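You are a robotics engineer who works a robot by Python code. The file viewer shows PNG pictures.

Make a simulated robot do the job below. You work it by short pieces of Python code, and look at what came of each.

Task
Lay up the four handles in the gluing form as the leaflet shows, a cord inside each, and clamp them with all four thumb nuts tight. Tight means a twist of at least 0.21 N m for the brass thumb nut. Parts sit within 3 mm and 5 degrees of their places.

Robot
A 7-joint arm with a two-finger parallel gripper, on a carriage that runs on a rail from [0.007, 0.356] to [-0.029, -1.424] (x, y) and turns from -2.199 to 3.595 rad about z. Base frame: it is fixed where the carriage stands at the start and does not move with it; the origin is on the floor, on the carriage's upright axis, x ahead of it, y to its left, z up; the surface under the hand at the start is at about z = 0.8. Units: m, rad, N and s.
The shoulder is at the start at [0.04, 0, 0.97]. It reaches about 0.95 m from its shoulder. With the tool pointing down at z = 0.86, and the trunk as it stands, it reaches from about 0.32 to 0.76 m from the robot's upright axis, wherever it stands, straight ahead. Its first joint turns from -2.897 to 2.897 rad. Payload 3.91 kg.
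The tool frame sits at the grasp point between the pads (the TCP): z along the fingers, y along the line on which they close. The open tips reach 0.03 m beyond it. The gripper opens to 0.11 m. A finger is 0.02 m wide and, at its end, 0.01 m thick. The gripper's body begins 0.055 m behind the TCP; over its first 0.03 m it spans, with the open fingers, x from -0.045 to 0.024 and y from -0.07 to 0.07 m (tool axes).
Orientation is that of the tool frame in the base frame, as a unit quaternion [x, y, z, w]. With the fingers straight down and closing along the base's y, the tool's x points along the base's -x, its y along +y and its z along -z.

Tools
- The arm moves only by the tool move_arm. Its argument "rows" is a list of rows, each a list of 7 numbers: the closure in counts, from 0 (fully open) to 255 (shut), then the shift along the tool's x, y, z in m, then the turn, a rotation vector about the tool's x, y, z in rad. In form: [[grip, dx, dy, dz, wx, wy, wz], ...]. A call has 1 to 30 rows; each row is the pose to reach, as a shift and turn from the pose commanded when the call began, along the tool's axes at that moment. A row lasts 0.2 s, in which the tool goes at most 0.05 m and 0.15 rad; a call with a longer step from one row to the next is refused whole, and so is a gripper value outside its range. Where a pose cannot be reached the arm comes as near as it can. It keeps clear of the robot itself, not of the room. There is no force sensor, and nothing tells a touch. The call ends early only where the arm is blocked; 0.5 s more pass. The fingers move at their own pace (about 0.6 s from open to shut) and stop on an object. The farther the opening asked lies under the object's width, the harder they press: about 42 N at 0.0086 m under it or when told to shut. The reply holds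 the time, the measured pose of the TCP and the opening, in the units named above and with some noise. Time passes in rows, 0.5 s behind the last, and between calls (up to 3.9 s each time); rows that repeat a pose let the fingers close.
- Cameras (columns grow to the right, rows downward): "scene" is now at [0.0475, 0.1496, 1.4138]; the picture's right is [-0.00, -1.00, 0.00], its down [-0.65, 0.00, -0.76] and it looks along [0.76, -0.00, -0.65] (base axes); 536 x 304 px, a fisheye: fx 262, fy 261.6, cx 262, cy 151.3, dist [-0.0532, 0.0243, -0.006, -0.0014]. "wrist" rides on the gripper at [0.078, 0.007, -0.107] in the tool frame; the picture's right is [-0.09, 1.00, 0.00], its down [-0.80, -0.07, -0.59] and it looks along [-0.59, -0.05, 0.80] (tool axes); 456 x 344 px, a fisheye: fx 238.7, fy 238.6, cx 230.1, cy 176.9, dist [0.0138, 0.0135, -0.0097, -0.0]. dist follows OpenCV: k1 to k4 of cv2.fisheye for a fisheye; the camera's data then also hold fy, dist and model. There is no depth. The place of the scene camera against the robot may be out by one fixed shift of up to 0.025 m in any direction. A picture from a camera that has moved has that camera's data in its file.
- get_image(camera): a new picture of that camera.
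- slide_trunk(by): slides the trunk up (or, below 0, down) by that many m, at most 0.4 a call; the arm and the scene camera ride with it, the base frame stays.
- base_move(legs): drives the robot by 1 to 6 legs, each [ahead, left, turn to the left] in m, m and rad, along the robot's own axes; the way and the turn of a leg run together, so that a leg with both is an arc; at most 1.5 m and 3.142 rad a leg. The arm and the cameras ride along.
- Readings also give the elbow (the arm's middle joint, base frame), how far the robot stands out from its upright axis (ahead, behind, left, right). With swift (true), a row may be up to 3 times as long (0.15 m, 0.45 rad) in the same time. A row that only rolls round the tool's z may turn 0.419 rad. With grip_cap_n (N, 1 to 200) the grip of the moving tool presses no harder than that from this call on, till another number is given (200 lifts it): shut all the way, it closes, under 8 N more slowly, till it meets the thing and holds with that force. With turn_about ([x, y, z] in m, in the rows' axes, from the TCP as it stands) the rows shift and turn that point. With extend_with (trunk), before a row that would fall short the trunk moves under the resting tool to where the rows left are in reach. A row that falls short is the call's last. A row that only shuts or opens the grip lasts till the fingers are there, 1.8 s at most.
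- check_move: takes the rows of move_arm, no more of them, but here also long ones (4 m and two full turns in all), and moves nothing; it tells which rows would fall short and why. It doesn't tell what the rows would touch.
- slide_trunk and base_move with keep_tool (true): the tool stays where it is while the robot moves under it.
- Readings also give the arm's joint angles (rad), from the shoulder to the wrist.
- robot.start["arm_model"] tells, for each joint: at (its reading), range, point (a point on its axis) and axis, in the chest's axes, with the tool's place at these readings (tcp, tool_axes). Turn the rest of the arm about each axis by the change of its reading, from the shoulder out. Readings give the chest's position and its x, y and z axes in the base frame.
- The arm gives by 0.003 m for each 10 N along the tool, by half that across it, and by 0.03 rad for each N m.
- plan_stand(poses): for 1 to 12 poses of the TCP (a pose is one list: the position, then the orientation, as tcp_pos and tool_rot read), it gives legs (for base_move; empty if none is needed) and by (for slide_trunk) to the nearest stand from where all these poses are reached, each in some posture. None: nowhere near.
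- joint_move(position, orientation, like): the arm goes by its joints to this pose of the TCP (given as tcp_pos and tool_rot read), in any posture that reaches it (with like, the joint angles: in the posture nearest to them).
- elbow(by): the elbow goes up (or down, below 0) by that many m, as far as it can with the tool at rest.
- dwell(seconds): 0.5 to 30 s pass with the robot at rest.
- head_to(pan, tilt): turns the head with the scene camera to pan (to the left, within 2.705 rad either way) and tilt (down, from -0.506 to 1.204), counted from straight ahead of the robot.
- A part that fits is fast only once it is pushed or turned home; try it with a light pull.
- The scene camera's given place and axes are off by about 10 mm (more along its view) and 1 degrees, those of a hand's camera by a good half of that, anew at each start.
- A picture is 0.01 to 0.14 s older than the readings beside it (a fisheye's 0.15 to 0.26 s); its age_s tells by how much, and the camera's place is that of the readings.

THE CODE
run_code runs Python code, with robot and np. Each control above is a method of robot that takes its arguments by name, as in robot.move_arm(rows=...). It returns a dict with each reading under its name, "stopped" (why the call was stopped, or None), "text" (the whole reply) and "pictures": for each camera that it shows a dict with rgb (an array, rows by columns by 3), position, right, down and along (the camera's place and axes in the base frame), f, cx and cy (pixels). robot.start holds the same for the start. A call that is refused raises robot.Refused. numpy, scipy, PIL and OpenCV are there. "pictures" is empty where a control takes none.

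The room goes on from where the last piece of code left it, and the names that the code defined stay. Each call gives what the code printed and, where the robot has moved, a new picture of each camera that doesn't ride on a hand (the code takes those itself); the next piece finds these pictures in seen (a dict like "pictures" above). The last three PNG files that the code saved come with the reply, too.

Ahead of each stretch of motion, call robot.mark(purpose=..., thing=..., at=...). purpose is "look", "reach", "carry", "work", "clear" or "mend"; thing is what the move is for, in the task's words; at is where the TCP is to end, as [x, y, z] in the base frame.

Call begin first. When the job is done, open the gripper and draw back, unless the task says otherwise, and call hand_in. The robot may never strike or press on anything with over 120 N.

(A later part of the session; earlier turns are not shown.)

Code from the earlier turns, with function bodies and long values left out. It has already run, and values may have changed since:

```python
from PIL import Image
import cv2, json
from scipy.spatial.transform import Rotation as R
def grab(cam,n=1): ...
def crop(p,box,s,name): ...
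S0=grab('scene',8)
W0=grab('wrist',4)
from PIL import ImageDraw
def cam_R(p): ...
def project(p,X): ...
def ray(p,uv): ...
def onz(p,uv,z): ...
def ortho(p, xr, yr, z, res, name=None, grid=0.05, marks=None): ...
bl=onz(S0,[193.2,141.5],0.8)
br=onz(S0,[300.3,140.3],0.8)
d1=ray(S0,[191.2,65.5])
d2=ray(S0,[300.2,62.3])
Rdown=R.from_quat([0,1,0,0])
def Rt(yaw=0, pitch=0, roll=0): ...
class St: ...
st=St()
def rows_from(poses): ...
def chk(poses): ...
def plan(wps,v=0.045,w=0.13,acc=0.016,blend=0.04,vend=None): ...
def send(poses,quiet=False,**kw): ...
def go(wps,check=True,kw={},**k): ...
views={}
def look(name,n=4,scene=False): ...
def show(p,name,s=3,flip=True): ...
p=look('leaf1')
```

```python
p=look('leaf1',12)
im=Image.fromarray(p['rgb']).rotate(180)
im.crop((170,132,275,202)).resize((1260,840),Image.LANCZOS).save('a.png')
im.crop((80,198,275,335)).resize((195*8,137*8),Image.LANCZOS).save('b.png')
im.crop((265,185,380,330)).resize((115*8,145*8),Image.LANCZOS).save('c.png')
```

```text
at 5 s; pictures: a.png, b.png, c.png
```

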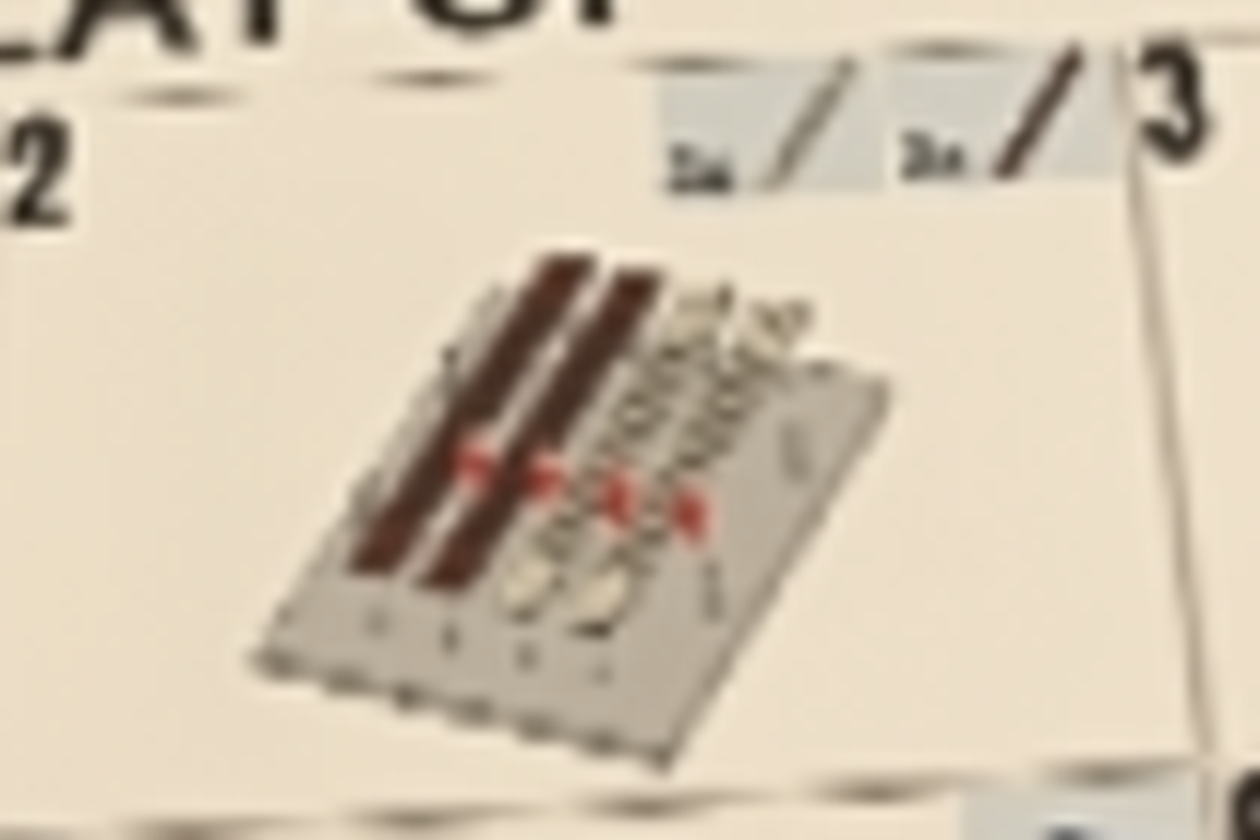

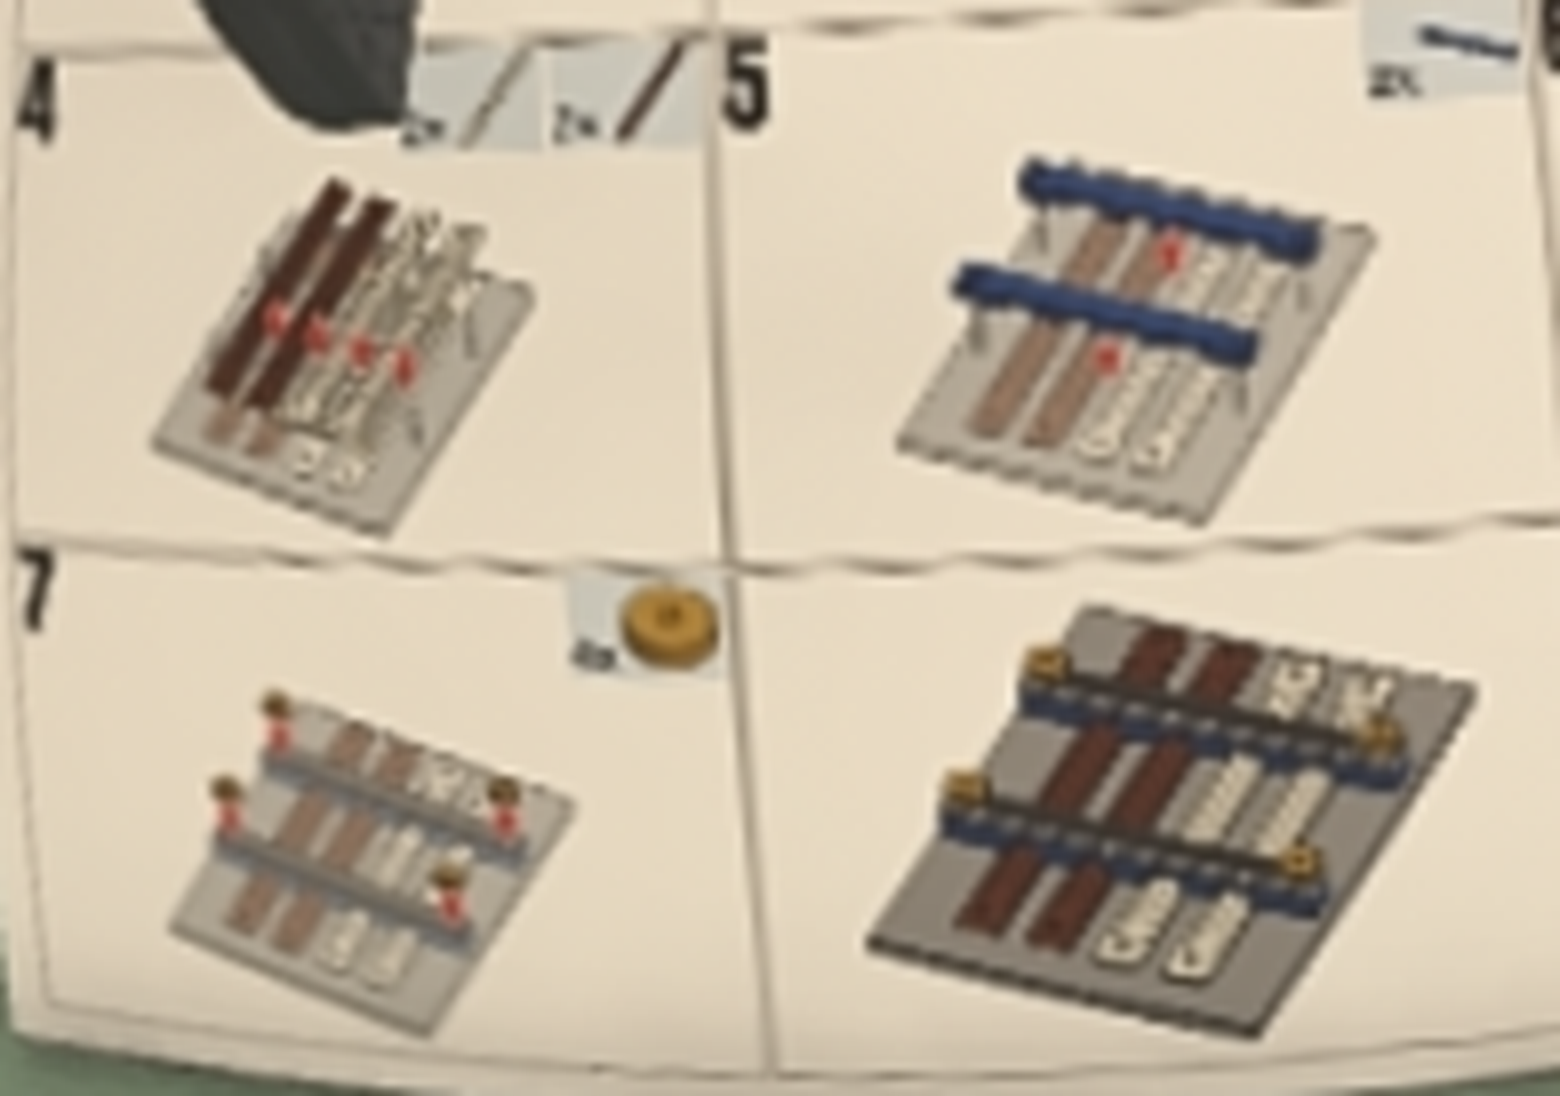

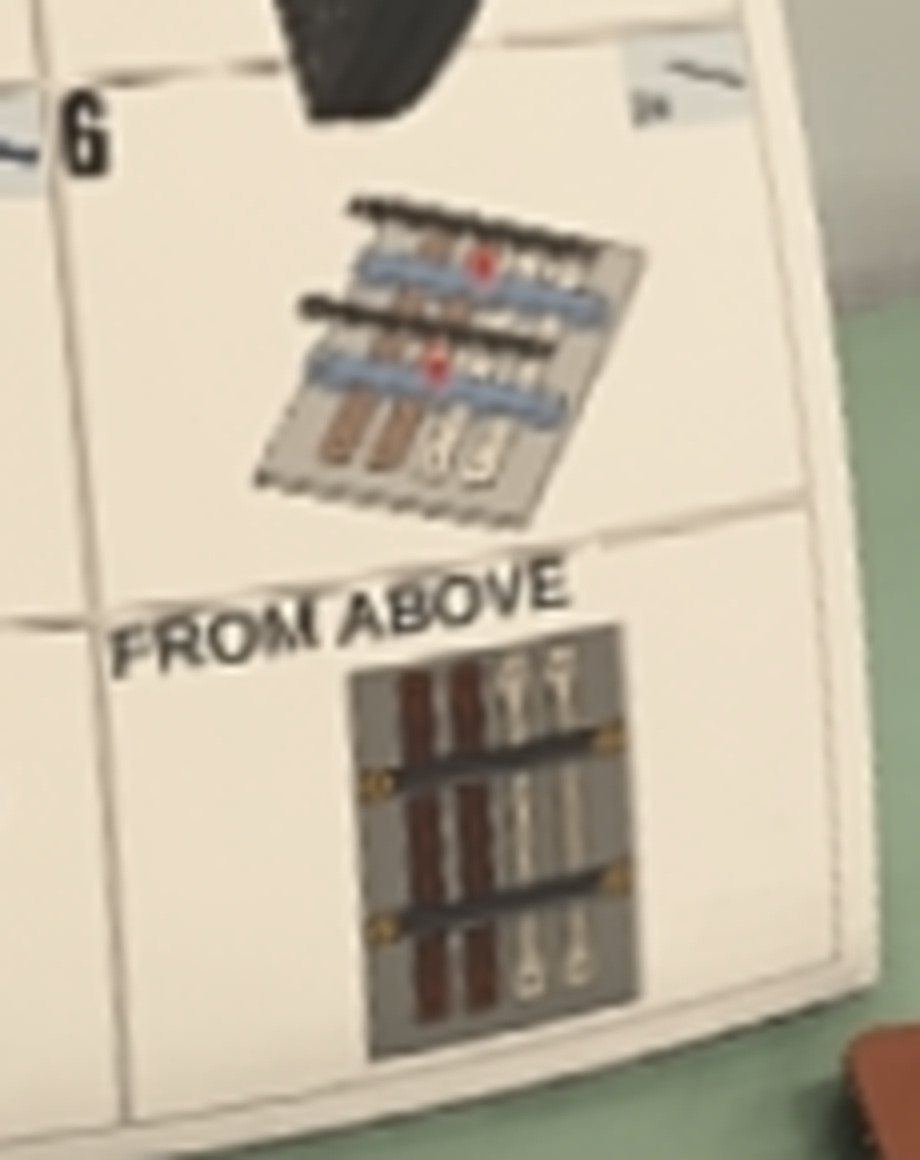

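```python
for i in range(5):
    q=robot.get_image(camera='wrist')['pictures']['wrist']; print(q['position'],q['right'],q['down'],q['along'],q['age_s'])
for k in ('w0','form1','leaf1'):
    p=views[k]; 
    print(k,'cam in tool(read)',np.round(p['rot'].inv().apply(p['position']-p['tcp']),4),'cam in tool(cmd)',np.round(p['cmd'][1].inv().apply(p['position']-p['cmd'][0]),4), np.round(R.from_matrix(p['rot'].inv().as_matrix()@cam_R(p)).as_rotvec(),4),np.round(R.from_matrix(p['cmd'][1].inv().as_matrix()@cam_R(p)).as_rotvec(),4))
def zoom(p,box,s,name,pts=None):
    x0,y0,x1,y1=box
    im=Image.fromarray(p['rgb']).crop(box).resize(((x1-x0)*s,(y1-y0)*s),Image.BICUBIC); d=ImageDraw.Draw(im,'RGBA')
    stp=10 if s>=6 else 20
    for x in range((x0//stp+1)*stp,x1,stp):
        u=(x-x0+0.5)*s; d.line([(u,0),(u,im.height)],fill=(0,255,255,50)); d.text((u+2,2),str(x),fill=(255,0,0,255))
    for y in range((y0//stp+1)*stp,y1,stp):
        v=(y-y0+0.5)*s; d.line([(0,v),(im.width,v)],fill=(0,255,255,50)); d.text((2,v+1),str(y),fill=(255,0,0,255))
    for q in (pts if pts is not None else []):
        u=(q[0]-x0+0.5)*s; v=(q[1]-y0+0.5)*s; d.ellipse([u-2,v-2,u+2,v+2],fill=(255,0,255,255))
    im.save(name)
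zoom(views['form1'],(130,0,360,115),7,'a.png')
zoom(views['form1'],(130,115,360,230),7,'b.png')
zoom(views['w0'],(300,55,456,235),7,'c.png')
```

```text
[0.6268 0.2071 1.0711] [0.0656 0.9962 0.0574] [ 0.2139 -0.0702  0.9744] [ 0.9746 -0.0517 -0.2176] 0.204
[0.6268 0.2071 1.0711] [0.0656 0.9962 0.0574] [ 0.2139 -0.0702  0.9744] [ 0.9746 -0.0517 -0.2176] 0.204
[0.6268 0.2071 1.0711] [0.0656 0.9962 0.0574] [ 0.2139 -0.0702  0.9744] [ 0.9746 -0.0517 -0.2176] 0.204
[0.6268 0.2071 1.0711] [0.0656 0.9962 0.0574] [ 0.2139 -0.0702  0.9744] [ 0.9746 -0.0517 -0.2176] 0.204
[0.6268 0.2071 1.0711] [0.0656 0.9962 0.0574] [ 0.2139 -0.0702  0.9744] [ 0.9746 -0.0517 -0.2176] 0.204
w0 cam in tool(read) [ 0.0777  0.0055 -0.1073] cam in tool(cmd) [ 0.0778  0.0058 -0.1073] [-0.4817 -0.5264  1.5972] [-0.4817 -0.5264  1.5972]
form1 cam in tool(read) [ 0.0771  0.007  -0.1057] cam in tool(cmd) [ 0.0753  0.0092 -0.1053] [-0.4812 -0.5253  1.5976] [-0.4797 -0.5268  1.5969]
leaf1 cam in tool(read) [ 0.0779  0.0066 -0.1062] cam in tool(cmd) [ 0.0772  0.0071 -0.1064] [-0.4844 -0.5256  1.5973] [-0.479  -0.523   1.5968]
at 5 s; pictures: a.png, b.png, c.png
```

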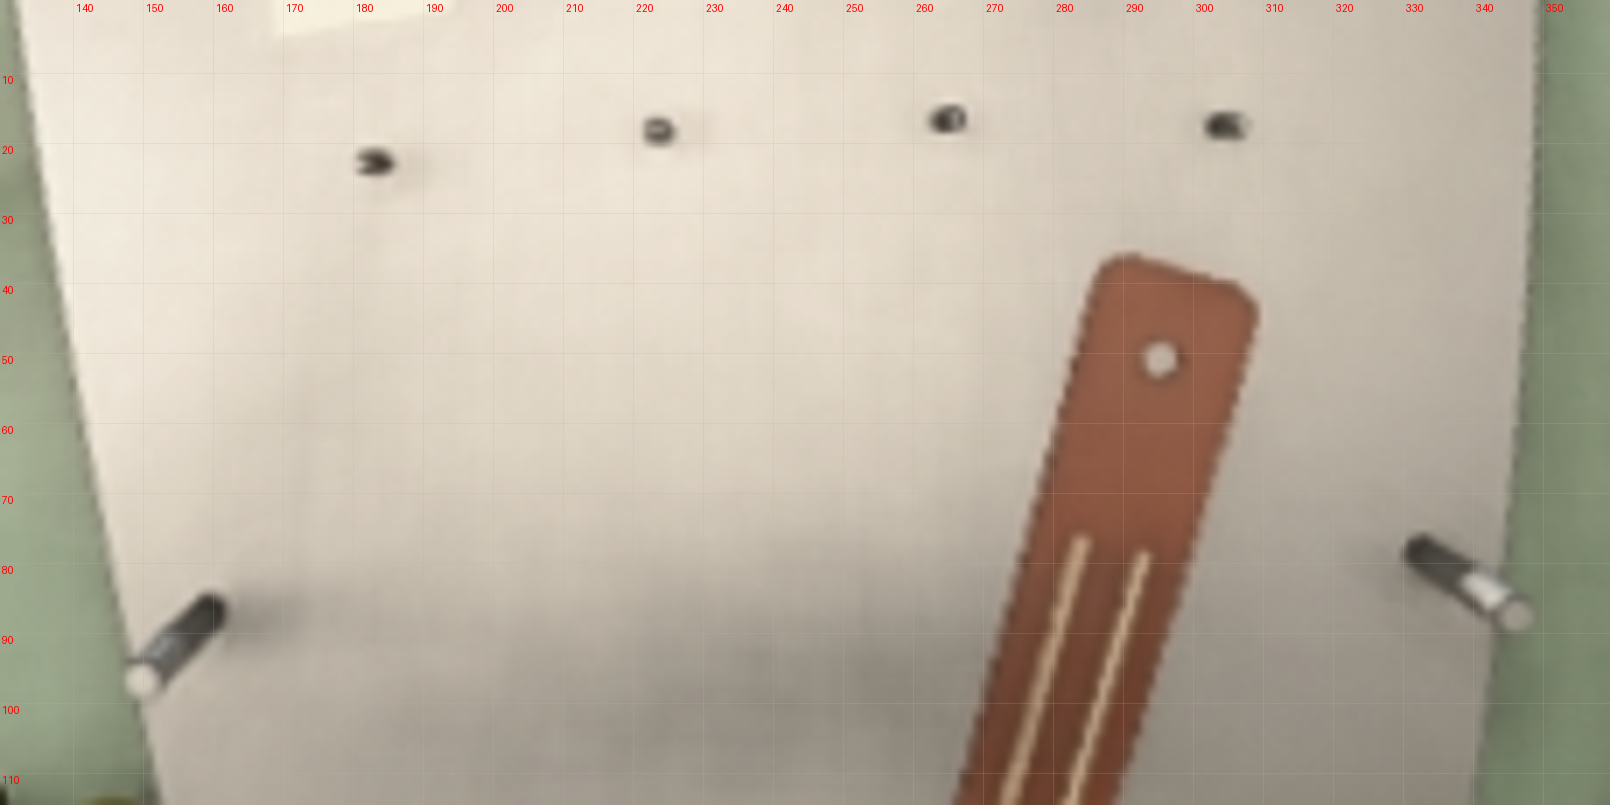

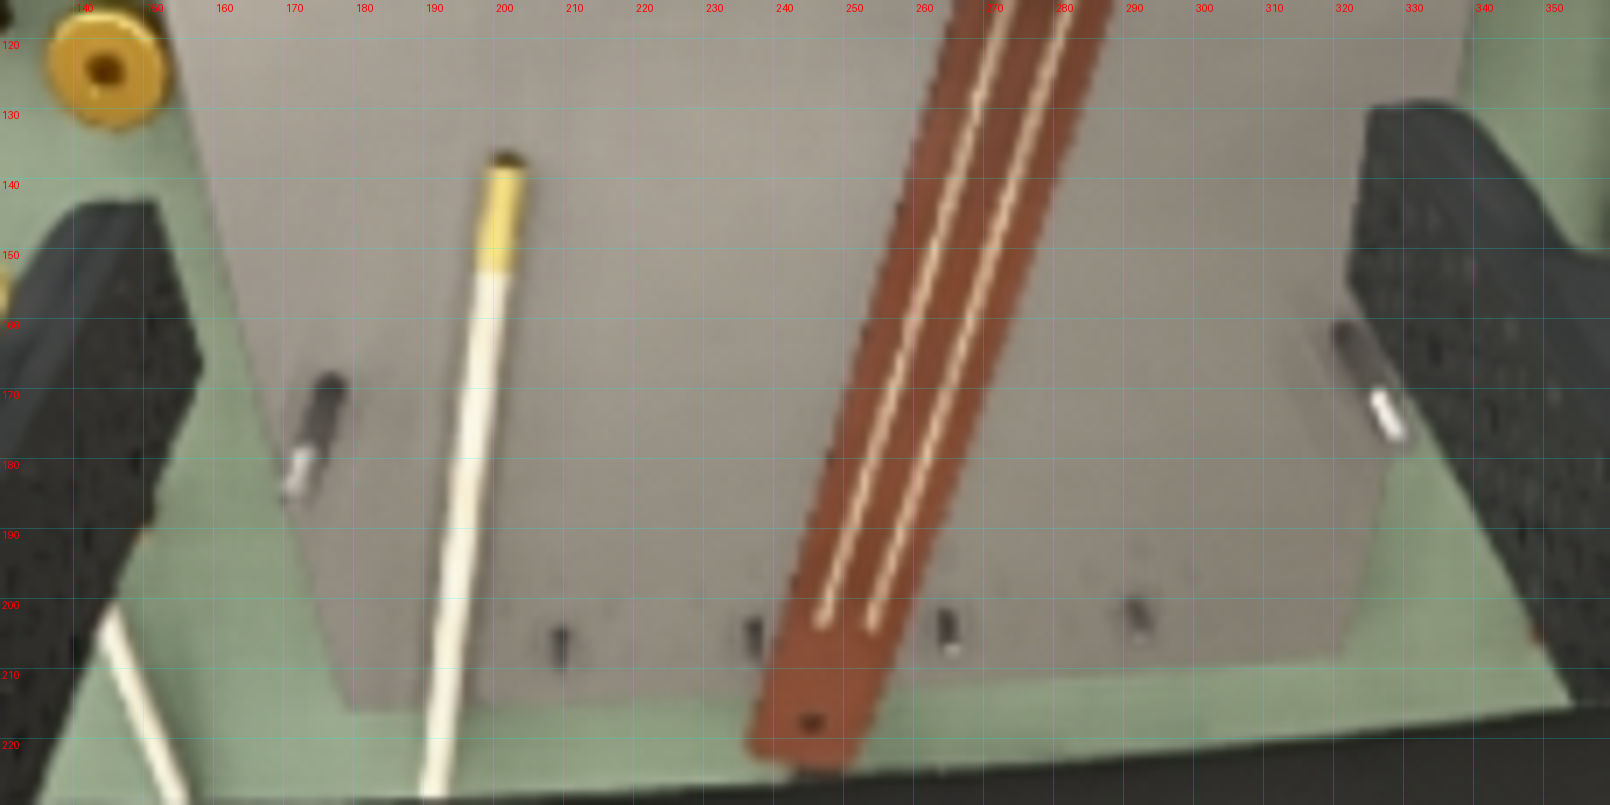

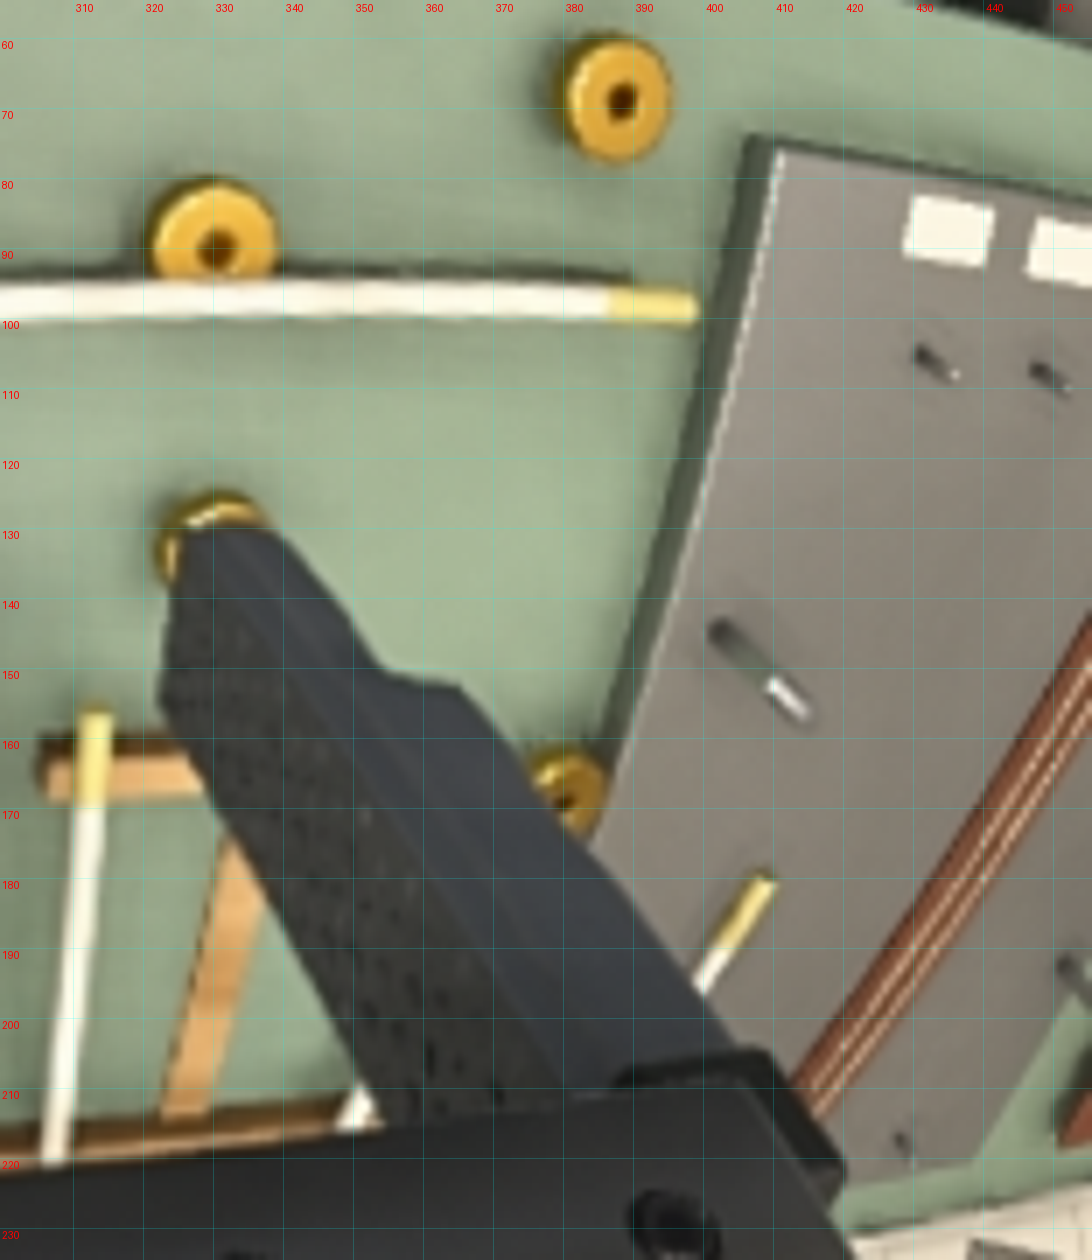

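```python
zoom(views['form1'],(0,0,160,240),5,'a.png')
zoom(views['w0'],(140,60,320,230),7,'b.png')
zoom(views['leaf1'],(0,0,130,100),9,'c.png')
p=views['w0']
for x in (0.01,-0.01):
    for y in (0.055,-0.055):
        print(x,y,project(p,p['cmd'][0]+p['cmd'][1].apply([x,y,0.03])))
```

```text
0.01 0.055 [314.19550086 129.79706264]
0.01 -0.055 [149.0648791  142.73306332]
-0.01 0.055 [311.52035175 155.67831096]
-0.01 -0.055 [156.35263607 167.12947226]
at 5 s; pictures: a.png, b.png, c.png
```

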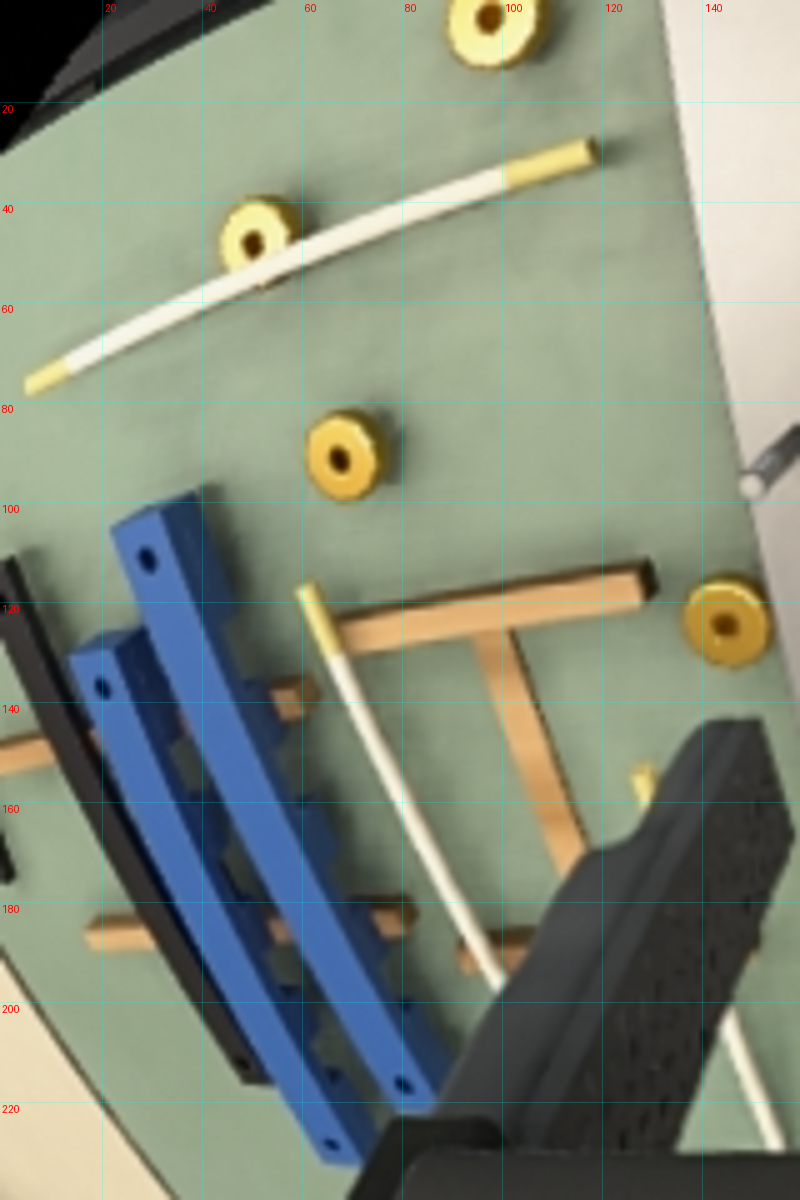

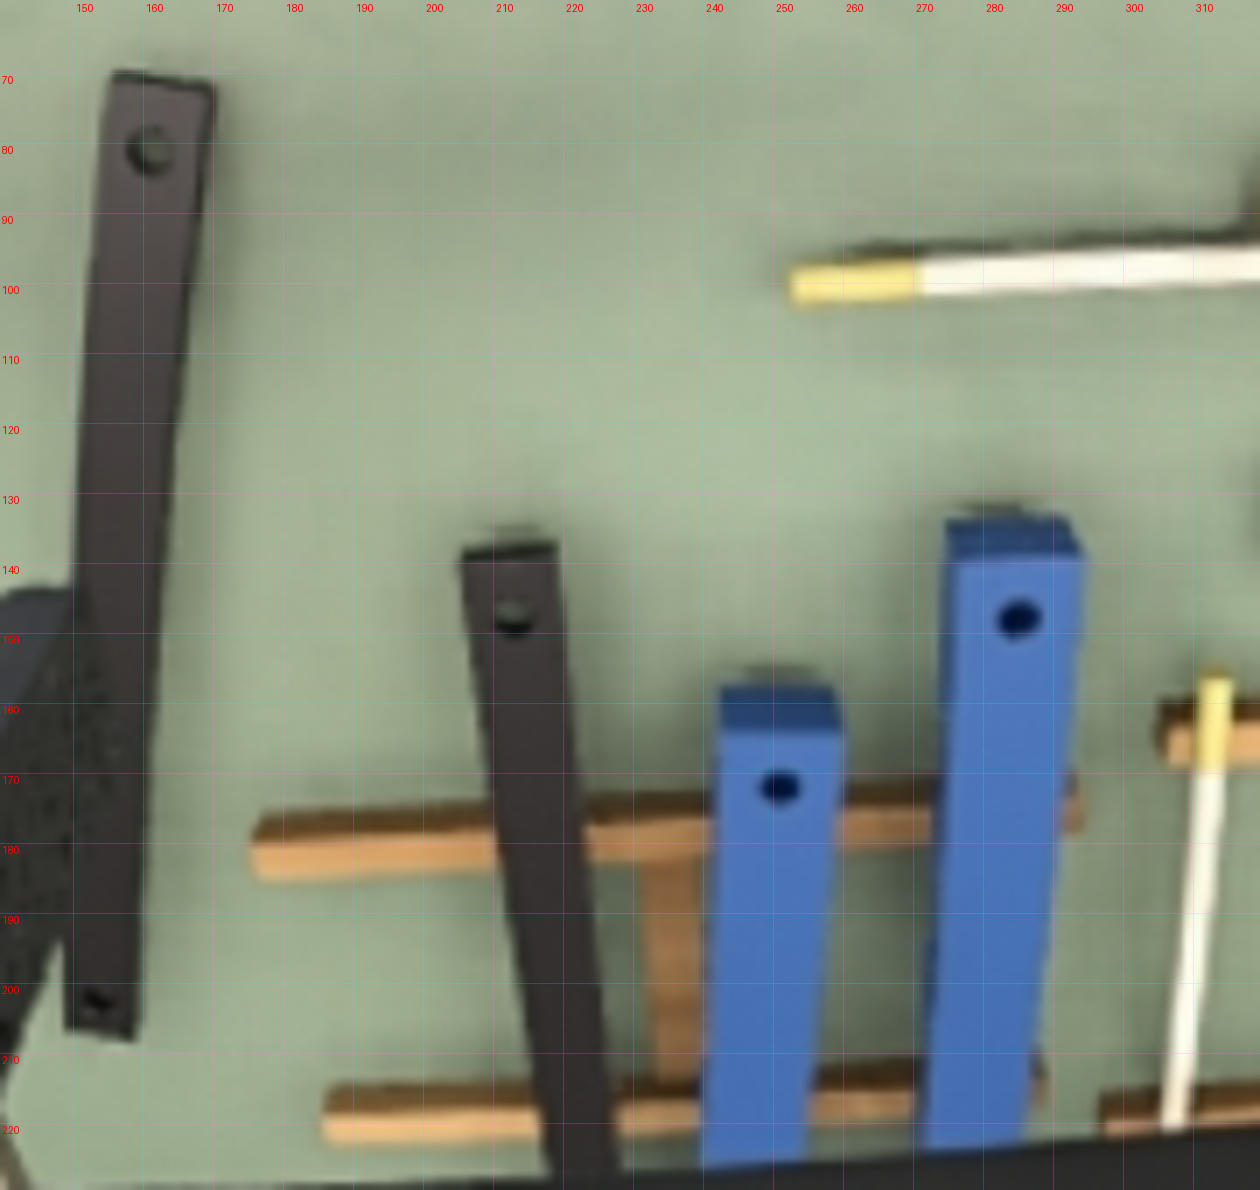

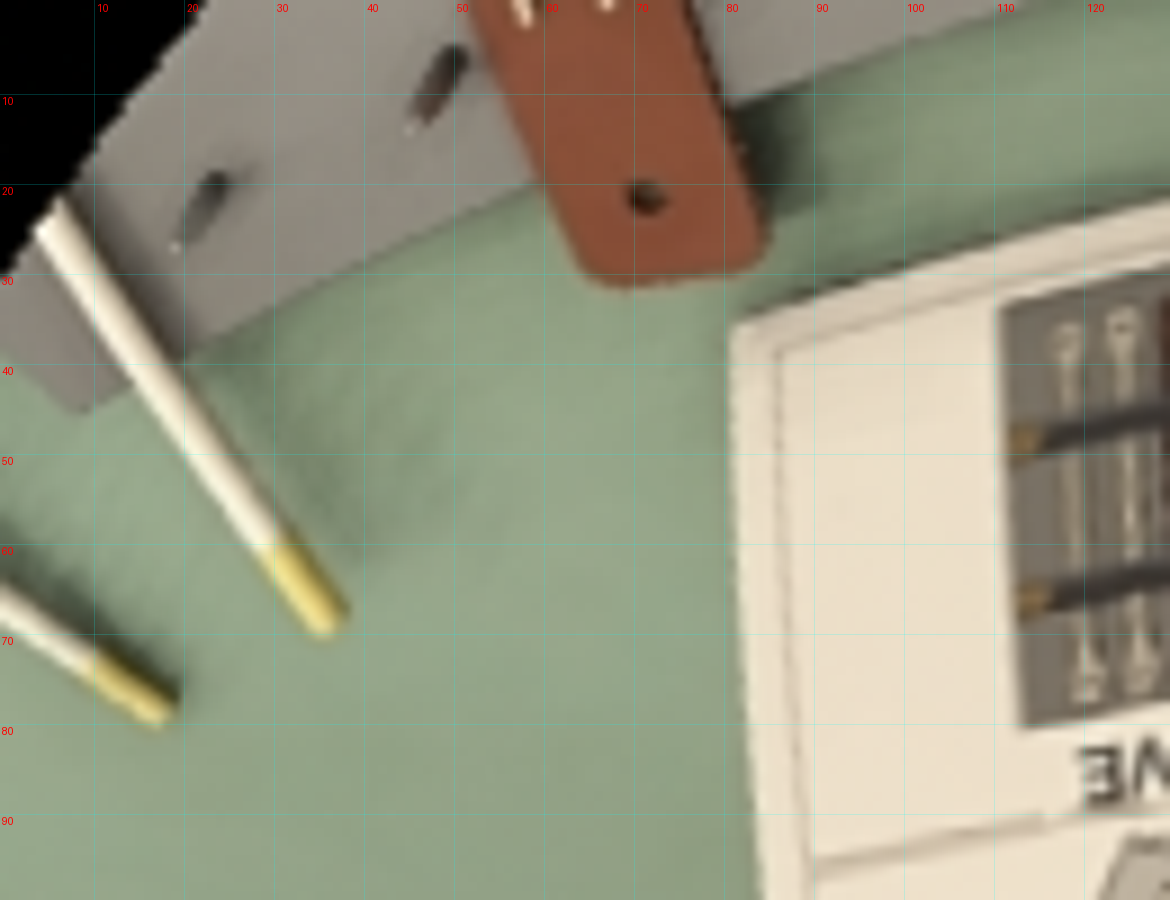

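```python
zoom(views['form1'],(340,0,456,220),6,'a.png')
zoom(views['s0'],(250,130,370,245),11,'b.png')
zoom(views['s0'],(360,125,470,240),11,'c.png')
```

```text
at 5 s; pictures: a.png, b.png, c.png
```

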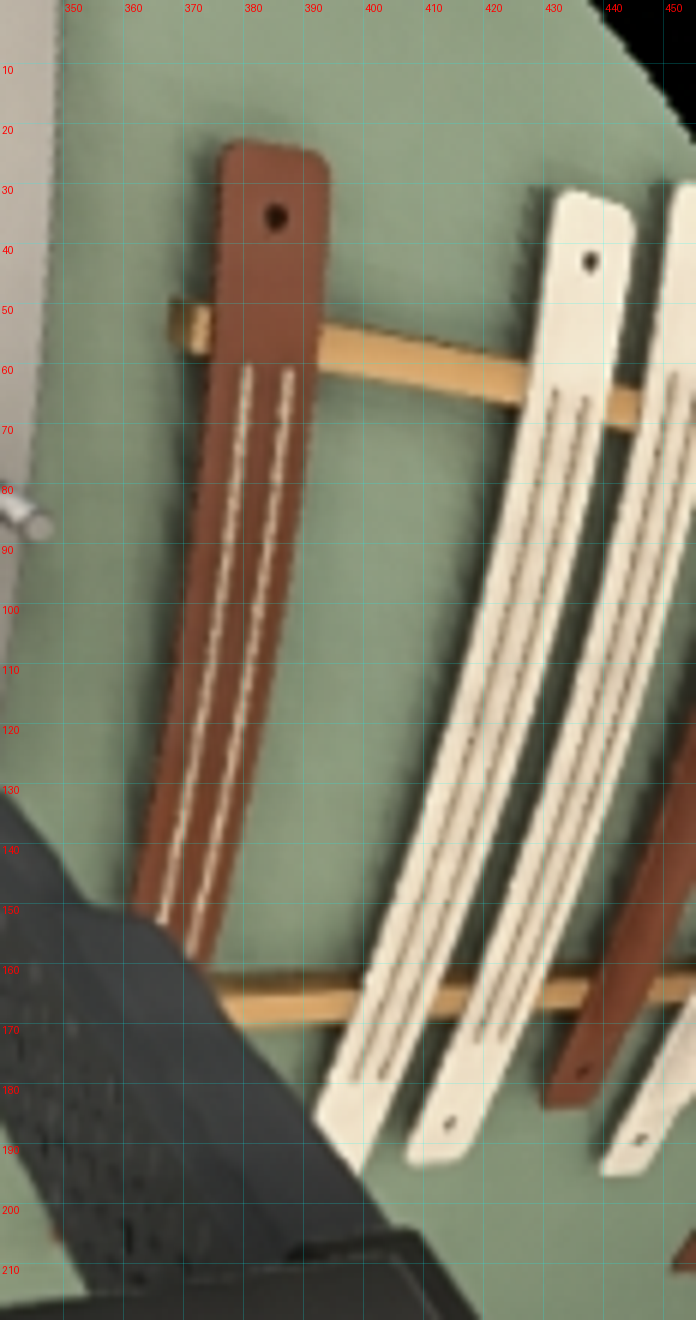

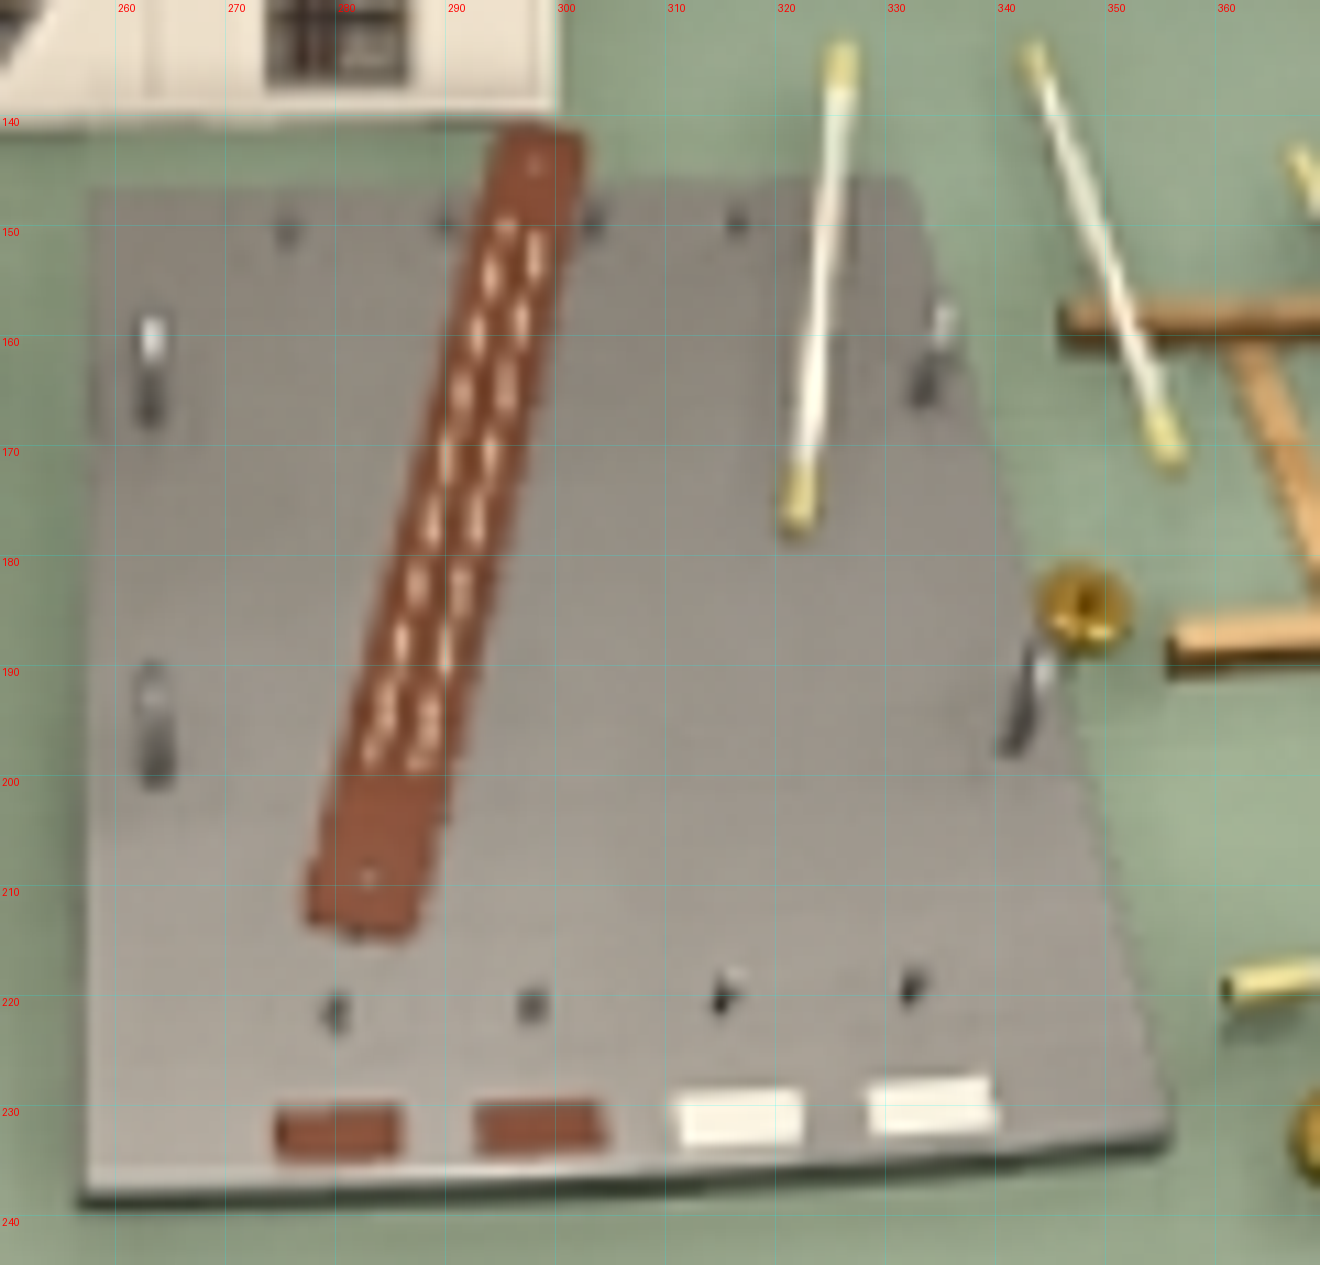

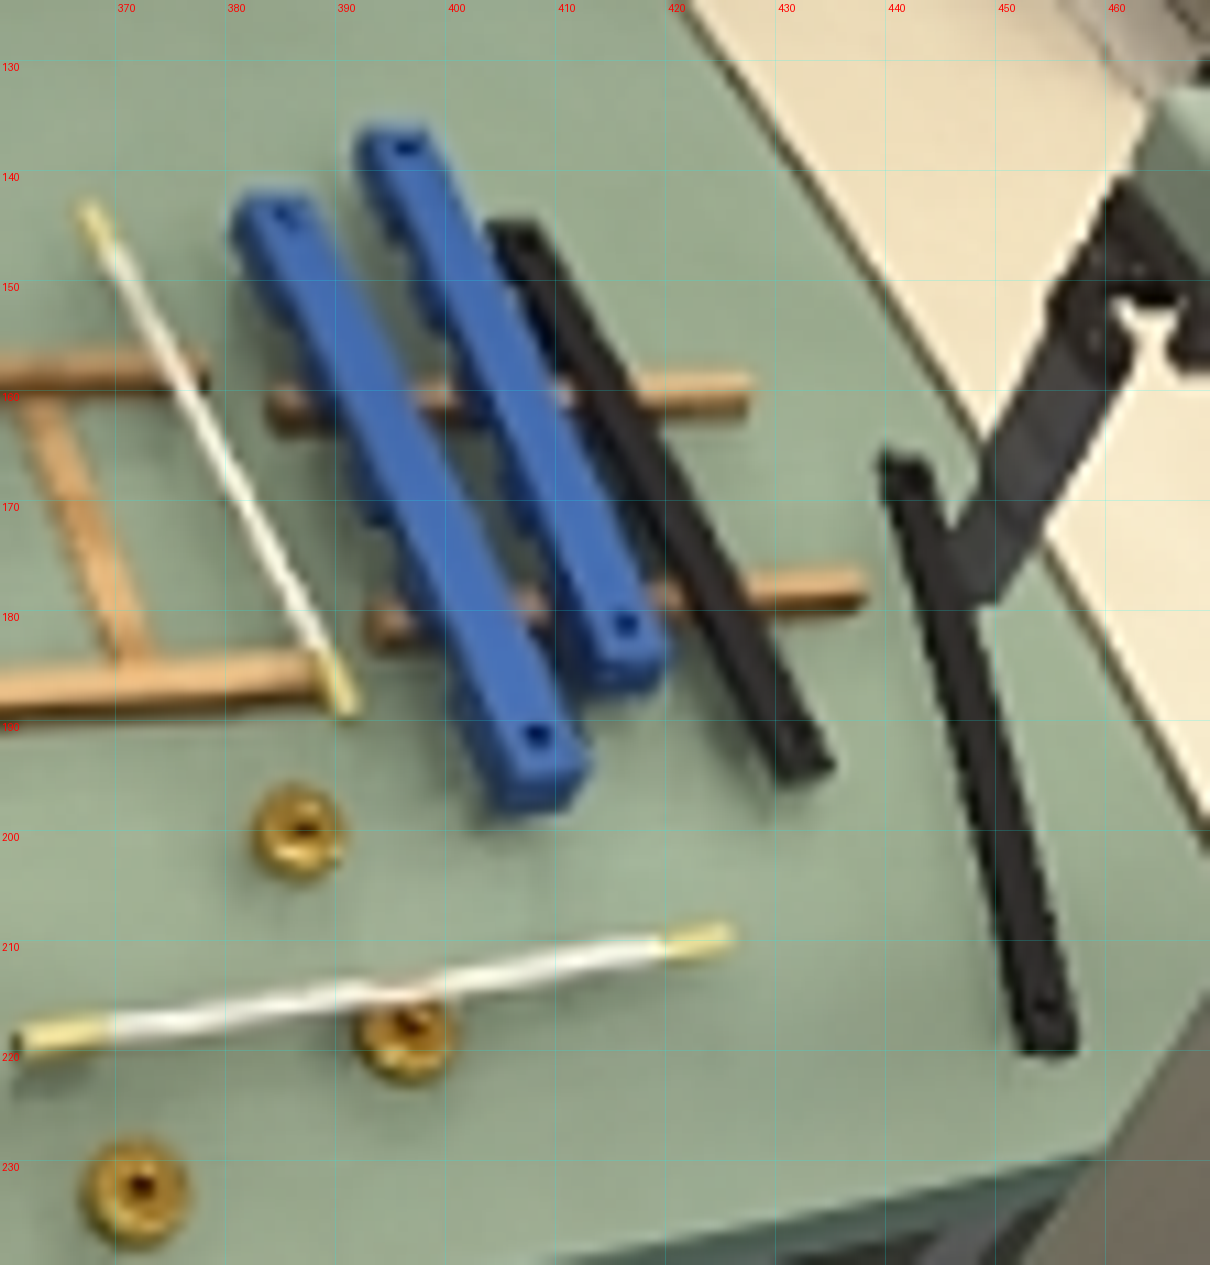

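```python
from scipy.optimize import least_squares
obs={
'form1':dict(nutD=(97.3,3.1),nutC=(50.1,48.3),nutB=(67.3,91.3),nutA=(144.3,124.4),b1n=(29.1,111.5),b1f=(80.3,216.5),b2n=(19.9,137.1),b2f=(65.7,228.3),c4l=(100.7,34.9),c4r=(13.1,72.5),c3n=(66.3,130.3),c1n=(200.1,153.5),
 sNRt=(149.6,96.3),sNR=(159.3,86.7),sNLt=(345.9,87.1),sNL=(332.2,78.3),sFR=(176.8,170.0),sFL=(321.9,162.5),L1n=(295.2,50.8),L1f=(245.4,217.8),cFR=(178.8,216.2),cFL=(321.6,208.1),
 F4=(209.6,205.1),F3=(237.2,203.9),F2=(264.6,202.6),F1=(291.8,200.9),N4=(184.2,22.8),N3=(223.9,18.2),N2=(264.1,16.6),N1=(303.5,17.5),
 L2n=(385.5,35.7),L3n=(438.0,43.0),L4f=(414.3,186.8),U1f=(436.7,178.0)),
'w0':dict(nutD=(388.4,68.9),nutC=(330.5,89.9),c4l=(386.4,97.6),c4r=(271.1,98.9),c3n=(312.6,169.2),b1n=(285.1,147.8),b2n=(250.9,171.9),c1n=(402.4,190.6),sNR=(402.4,144.8),sNRt=(414.9,156.9),N4=(431.2,105.2),N3=(448.1,107.5),k2n=(161.1,81.2)),
'leaf1':dict(L1f=(71.3,21.5),F3=(50.1,5.9),F4=(23.6,19.9),c1f=(30.7,61.2),c2f=(10.3,73.7),cFR=(8.4,45.6)),
's0':dict(L1n=(283.0,209.4),L1f=(298.1,144.3),c1f=(325.9,137.7),c1n=(322.6,171.8),c2f=(344.3,137.2),nutA=(348.1,184.3),cFR=(332.0,145.5),cFL=(257.5,146.4),sNL=(263.7,200.0),sNR=(341.5,197.4),sFL=(263.1,167.4),sFR=(333.3,165.6),
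 b1n=(408.3,191.3),b1f=(385.6,143.9),b2n=(416.4,181.1),b2f=(396.4,137.9),nutB=(387.0,199.9),nutC=(396.8,217.6),nutD=(372.3,232.3),c4l=(369.3,217.9),c4r=(419.7,210.5),c3n=(388.8,184.0),
 L2n=(235.9,219.1),L3n=(198.4,220.4),L4f=(198.4,153.6),U1f=(181.3,157.8),k2n=(454.5,215.6))}
# given mount of the wrist camera (tool frame)
Tc=np.array([0.0777,0.0066,-0.1066]); Rc=R.from_rotvec([-0.4818,-0.5258,1.5973])
cal={'w':np.zeros(6),'s':np.zeros(6)}
def isw(p): return p['f']<250
def corr(p,c=None,extra=None):
    c=cal['w' if isw(p) else 's'] if c is None else c
    M=cam_R(p); q=dict(p); q['position']=p['position']+M@c[:3]; M2=M@R.from_rotvec(c[3:6]).as_matrix()
    if extra is not None:
        q['position']=q['position']+extra[:3]; M2=R.from_rotvec(extra[3:]).as_matrix()@M2
    q['right'],q['down'],q['along']=M2.T; return q
def toolpose(p):
    Rr=R.from_matrix(cam_R(p))*Rc.inv(); return p['position']-Rr.apply(Tc),Rr
def toolcam(c=None,rgb=None):
    q=dict(W0); q['position']=Tc.copy(); q['right'],q['down'],q['along']=Rc.as_matrix().T
    if rgb is not None: q['rgb']=rgb
    return corr(q,c)
plate=['sNR','sNL','sFR','sFL','cFR','cFL','F1','F2','F3','F4','N1','N2','N3','N4']
fobs=[((0.01,0.055,0.03),(324.7,129.5)),((-0.01,0.055,0.03),(321.8,154.7)),((0.01,-0.055,0.03),(151.6,143.0)),((-0.01,-0.055,0.03),(158.3,167.0))]
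PT={}
def BA(usef=1.0,verbose=True):
    names=sorted({n for v in obs.values() for n in v}); idx={n:i for i,n in enumerate(names)}
    X0=[]
    for n in names:
        if n in PT: X0.append(PT[n]); continue
        k=[k for k in obs if n in obs[k]][0]; X0.append(onz(corr(views[k]),obs[k][n],0.815))
    ks=list(obs); x0=np.r_[cal['w'],cal['s'],0.812,0.01,np.ravel(X0)]
    ii={k:[idx[n] for n in obs[k]] for k in ks}; uv={k:np.array(list(obs[k].values())) for k in ks}
    pi=[idx[n] for n in plate if n in idx]
    def res(x,parts=False):
        X=x[14:].reshape(-1,3); out=[]
        for k in ks:
            p=views[k]; q=corr(p,x[:6] if isw(p) else x[6:12]); out.append((project(q,X[ii[k]])-uv[k]).ravel()/0.35)
        if parts: return out
        out.append(x[:3]/0.007); out.append(x[3:6]/0.012); out.append(x[6:9]/0.018); out.append(x[9:12]/0.018)
        out.append((X[pi,2]-x[12])/0.0002); out.append((X[:,2]-0.815)/0.1)
        q=toolcam(x[:6])
        for P,u in fobs: out.append(usef*(project(q,[P[0]*x[13]/0.01,P[1],P[2]])-u)/1.0)
        out.append([(x[13]-0.01)/0.002])
        return np.concatenate(out)
    s=least_squares(res,x0,loss='soft_l1',x_scale=0.001)
    x=s.x; cal['w']=x[:6]; cal['s']=x[6:12]; X=x[14:].reshape(-1,3)
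    sd=np.sqrt(np.diag(np.linalg.pinv(s.jac.T@s.jac)))
    for n in names: PT[n]=X[idx[n]]
    print('w',np.round(x[:6]*1000,1),'sd',np.round(sd[:6]*1000,1)); print('s',np.round(x[6:12]*1000,1),'sd',np.round(sd[6:12]*1000,1)); print('plate z %.4f +-%.4f'%(x[12],sd[12]),'fw',x[13])
    q=toolcam(); print('cam in tool',q['position'],'finger res',[np.round(project(q,[P[0]*x[13]/0.01,P[1],P[2]])-u,1) for P,u in fobs])
    for k,r in zip(ks,res(x,True)):
        r=r.reshape(-1,2)*0.35; print(k,'rms %.2f'%np.sqrt((r**2).mean()),{n:np.round(e,1).tolist() for n,e in zip(obs[k],r) if np.abs(e).max()>0.7})
    if verbose:
        for n in names: print(n,np.round(PT[n],4),np.round(sd[14+3*idx[n]:17+3*idx[n]]*1000,1))
BA(0.0,False); BA(1.0)
```

```text
w [-0.7 -7.6  3.3 -1.2 -5.6 -0.9] sd [6.6 3.3 1.3 6.2 2.2 1.2]
s [ -3.   -5.  -14.3  -6.4   8.9  25.4] sd [7.1 6.  2.4 6.  3.9 2.2]
plate z 0.8069 +-0.0027 fw 0.01
cam in tool [ 0.08191069  0.00631592 -0.09937134] finger res [array([-6.9, 11.4]), array([-7.2, 12.1]), array([-3.7, 10.8]), array([-2.6, 11.2])]
form1 rms 0.11 {}
w0 rms 0.14 {}
leaf1 rms 0.21 {}
s0 rms 0.17 {}
w [-5.  -0.4  5.5 -1.9 -1.7  1.6] sd [0.7 0.9 1.  4.9 1.8 0.8]
s [  2.  -10.3  -9.3  -3.9   8.1  28.1] sd [3.2 4.  2.1 5.2 3.9 1.8]
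plate z 0.8118 +-0.0010 fw 0.009471615609508249
cam in tool [ 0.07526923  0.00133438 -0.10194085] finger res [array([-1. ,  0.3]), array([-1.2,  0.4]), array([0.9, 0. ]), array([1.3, 0.1])]
form1 rms 0.15 {'F3': [-0.8, -0.2]}
w0 rms 0.26 {'c1n': [0.1, -0.8]}
leaf1 rms 0.19 {}
s0 rms 0.19 {}
F1 [0.7574 0.0902 0.8118] [2.3 1.1 1. ]
F2 [0.7562 0.0393 0.8118] [2.3 1.  1. ]
F3 [ 0.754  -0.0122  0.8118] [2.1 1.3 1. ]
F4 [ 0.7529 -0.0626  0.8118] [2.2 1.4 1. ]
L1f [0.788  0.0024 0.8165] [2.  1.  1.2]
L1n [0.4964 0.0843 0.8132] [1.5 0.9 2.3]
L2n [0.4662 0.2197 0.814 ] [1.4 1.3 2.1]
L3n [0.4605 0.3279 0.8149] [1.4 1.6 2.2]
L4f [0.7518 0.3695 0.8143] [2.8 2.6 2.8]
N1 [0.4517 0.0965 0.8118] [1.5 0.9 1. ]
N2 [0.4505 0.046  0.8118] [1.5 0.8 1. ]
N3 [ 0.4493 -0.0038  0.8118] [1.4 0.8 1. ]
N4 [ 0.4485 -0.0538  0.8117] [1.5 0.9 1. ]
U1f [0.7336 0.4323 0.8142] [2.6 2.9 2.7]
b1f [ 0.7563 -0.3444  0.8291] [5.4 5.7 5.3]
b1n [ 0.515  -0.3394  0.8283] [1.6 0.9 1.1]
b2f [ 0.7946 -0.4146  0.8297] [5.4 6.  4.7]
b2n [ 0.5553 -0.394   0.8287] [1.7 0.9 1.2]
c1f [ 0.825  -0.1122  0.8165] [2.6 2.4 2.1]
c1n [ 0.642  -0.0605  0.8141] [1.5 0.9 1.4]
c2f [ 0.8401 -0.1955  0.8032] [2.6 2.5 1.9]
c3n [ 0.5689 -0.2852  0.8138] [1.6 1.  1.1]
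c4l [ 0.4385 -0.1683  0.8166] [1.5 0.9 1.3]
c4r [ 0.4401 -0.3589  0.8162] [1.6 0.9 1.4]
cFL [0.7842 0.1531 0.8118] [2.5 1.2 1. ]
cFR [ 0.7784 -0.1261  0.8118] [2.3 1.2 1. ]
k2n [ 0.4006 -0.5146  0.8017] [1.9 1.4 3.5]
nutA [ 0.5842 -0.1391  0.8086] [2.2 1.8 3.6]
nutB [ 0.5057 -0.2583  0.8075] [1.7 2.2 2.7]
nutC [ 0.4303 -0.2666  0.809 ] [1.6 0.9 1.3]
nutD [ 0.3922 -0.1678  0.8095] [1.5 0.9 1.4]
sFL [0.6761 0.1368 0.8118] [1.8 1.  1. ]
sFR [ 0.6704 -0.1049  0.8118] [1.8 1.  1. ]
sNL [0.5348 0.139  0.8118] [1.4 0.9 1. ]
sNLt [0.5465 0.1603 0.815 ] [ 28.3  49.6 100. ]
sNR [ 0.5296 -0.1017  0.8118] [1.5 0.9 1. ]
sNRt [ 0.53   -0.1025  0.8537] [1.2 0.9 1.2]
at 5 s; pictures: none, as the robot has not moved
```

```python
def G(gap): return 255*(1-gap/0.11)
c=(PT['c1f']+PT['c1n'])/2; d=PT['c1f']-PT['c1n']; yaw=np.arctan2(d[1],d[0]); u=np.array([np.cos(yaw),np.sin(yaw),0]); print(c,yaw)
robot.mark(purpose='reach',thing='cord lying across the form',at=[c[0],c[1],0.843])
h=c-0.04*u; h[2]=0.94
go([(h,Rt(yaw),G(0.075))])
p=look('c1h',scene=True); show(p,'a.png')
tp,tr=toolpose(p); print(tp-st.p,(tr*st.R.inv()).as_rotvec(),p['tcp']-st.p)
ortho(corr(p),(0.58,0.88),(-0.3,0.1),0.814,0.0003,'b.png',marks=list(PT.values()))
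```

```text
[ 0.73346507 -0.08636794  0.81529452] -0.2754016076087962
t=7.7 n=10 tcp [0.6937, -0.0757, 0.9376] err mm [-1.3 -0.2 -2.4] rot mrad [ 1.7 -2.3 -3.6] gap 0.075 stop None
[-1.21488905e-03  3.31821282e-05 -1.33049971e-03] [ 0.0006087  -0.00254944 -0.00330852] [-0.00127243 -0.00020939 -0.0024    ]
at 8 s; pictures: scene, a.png, b.png
```

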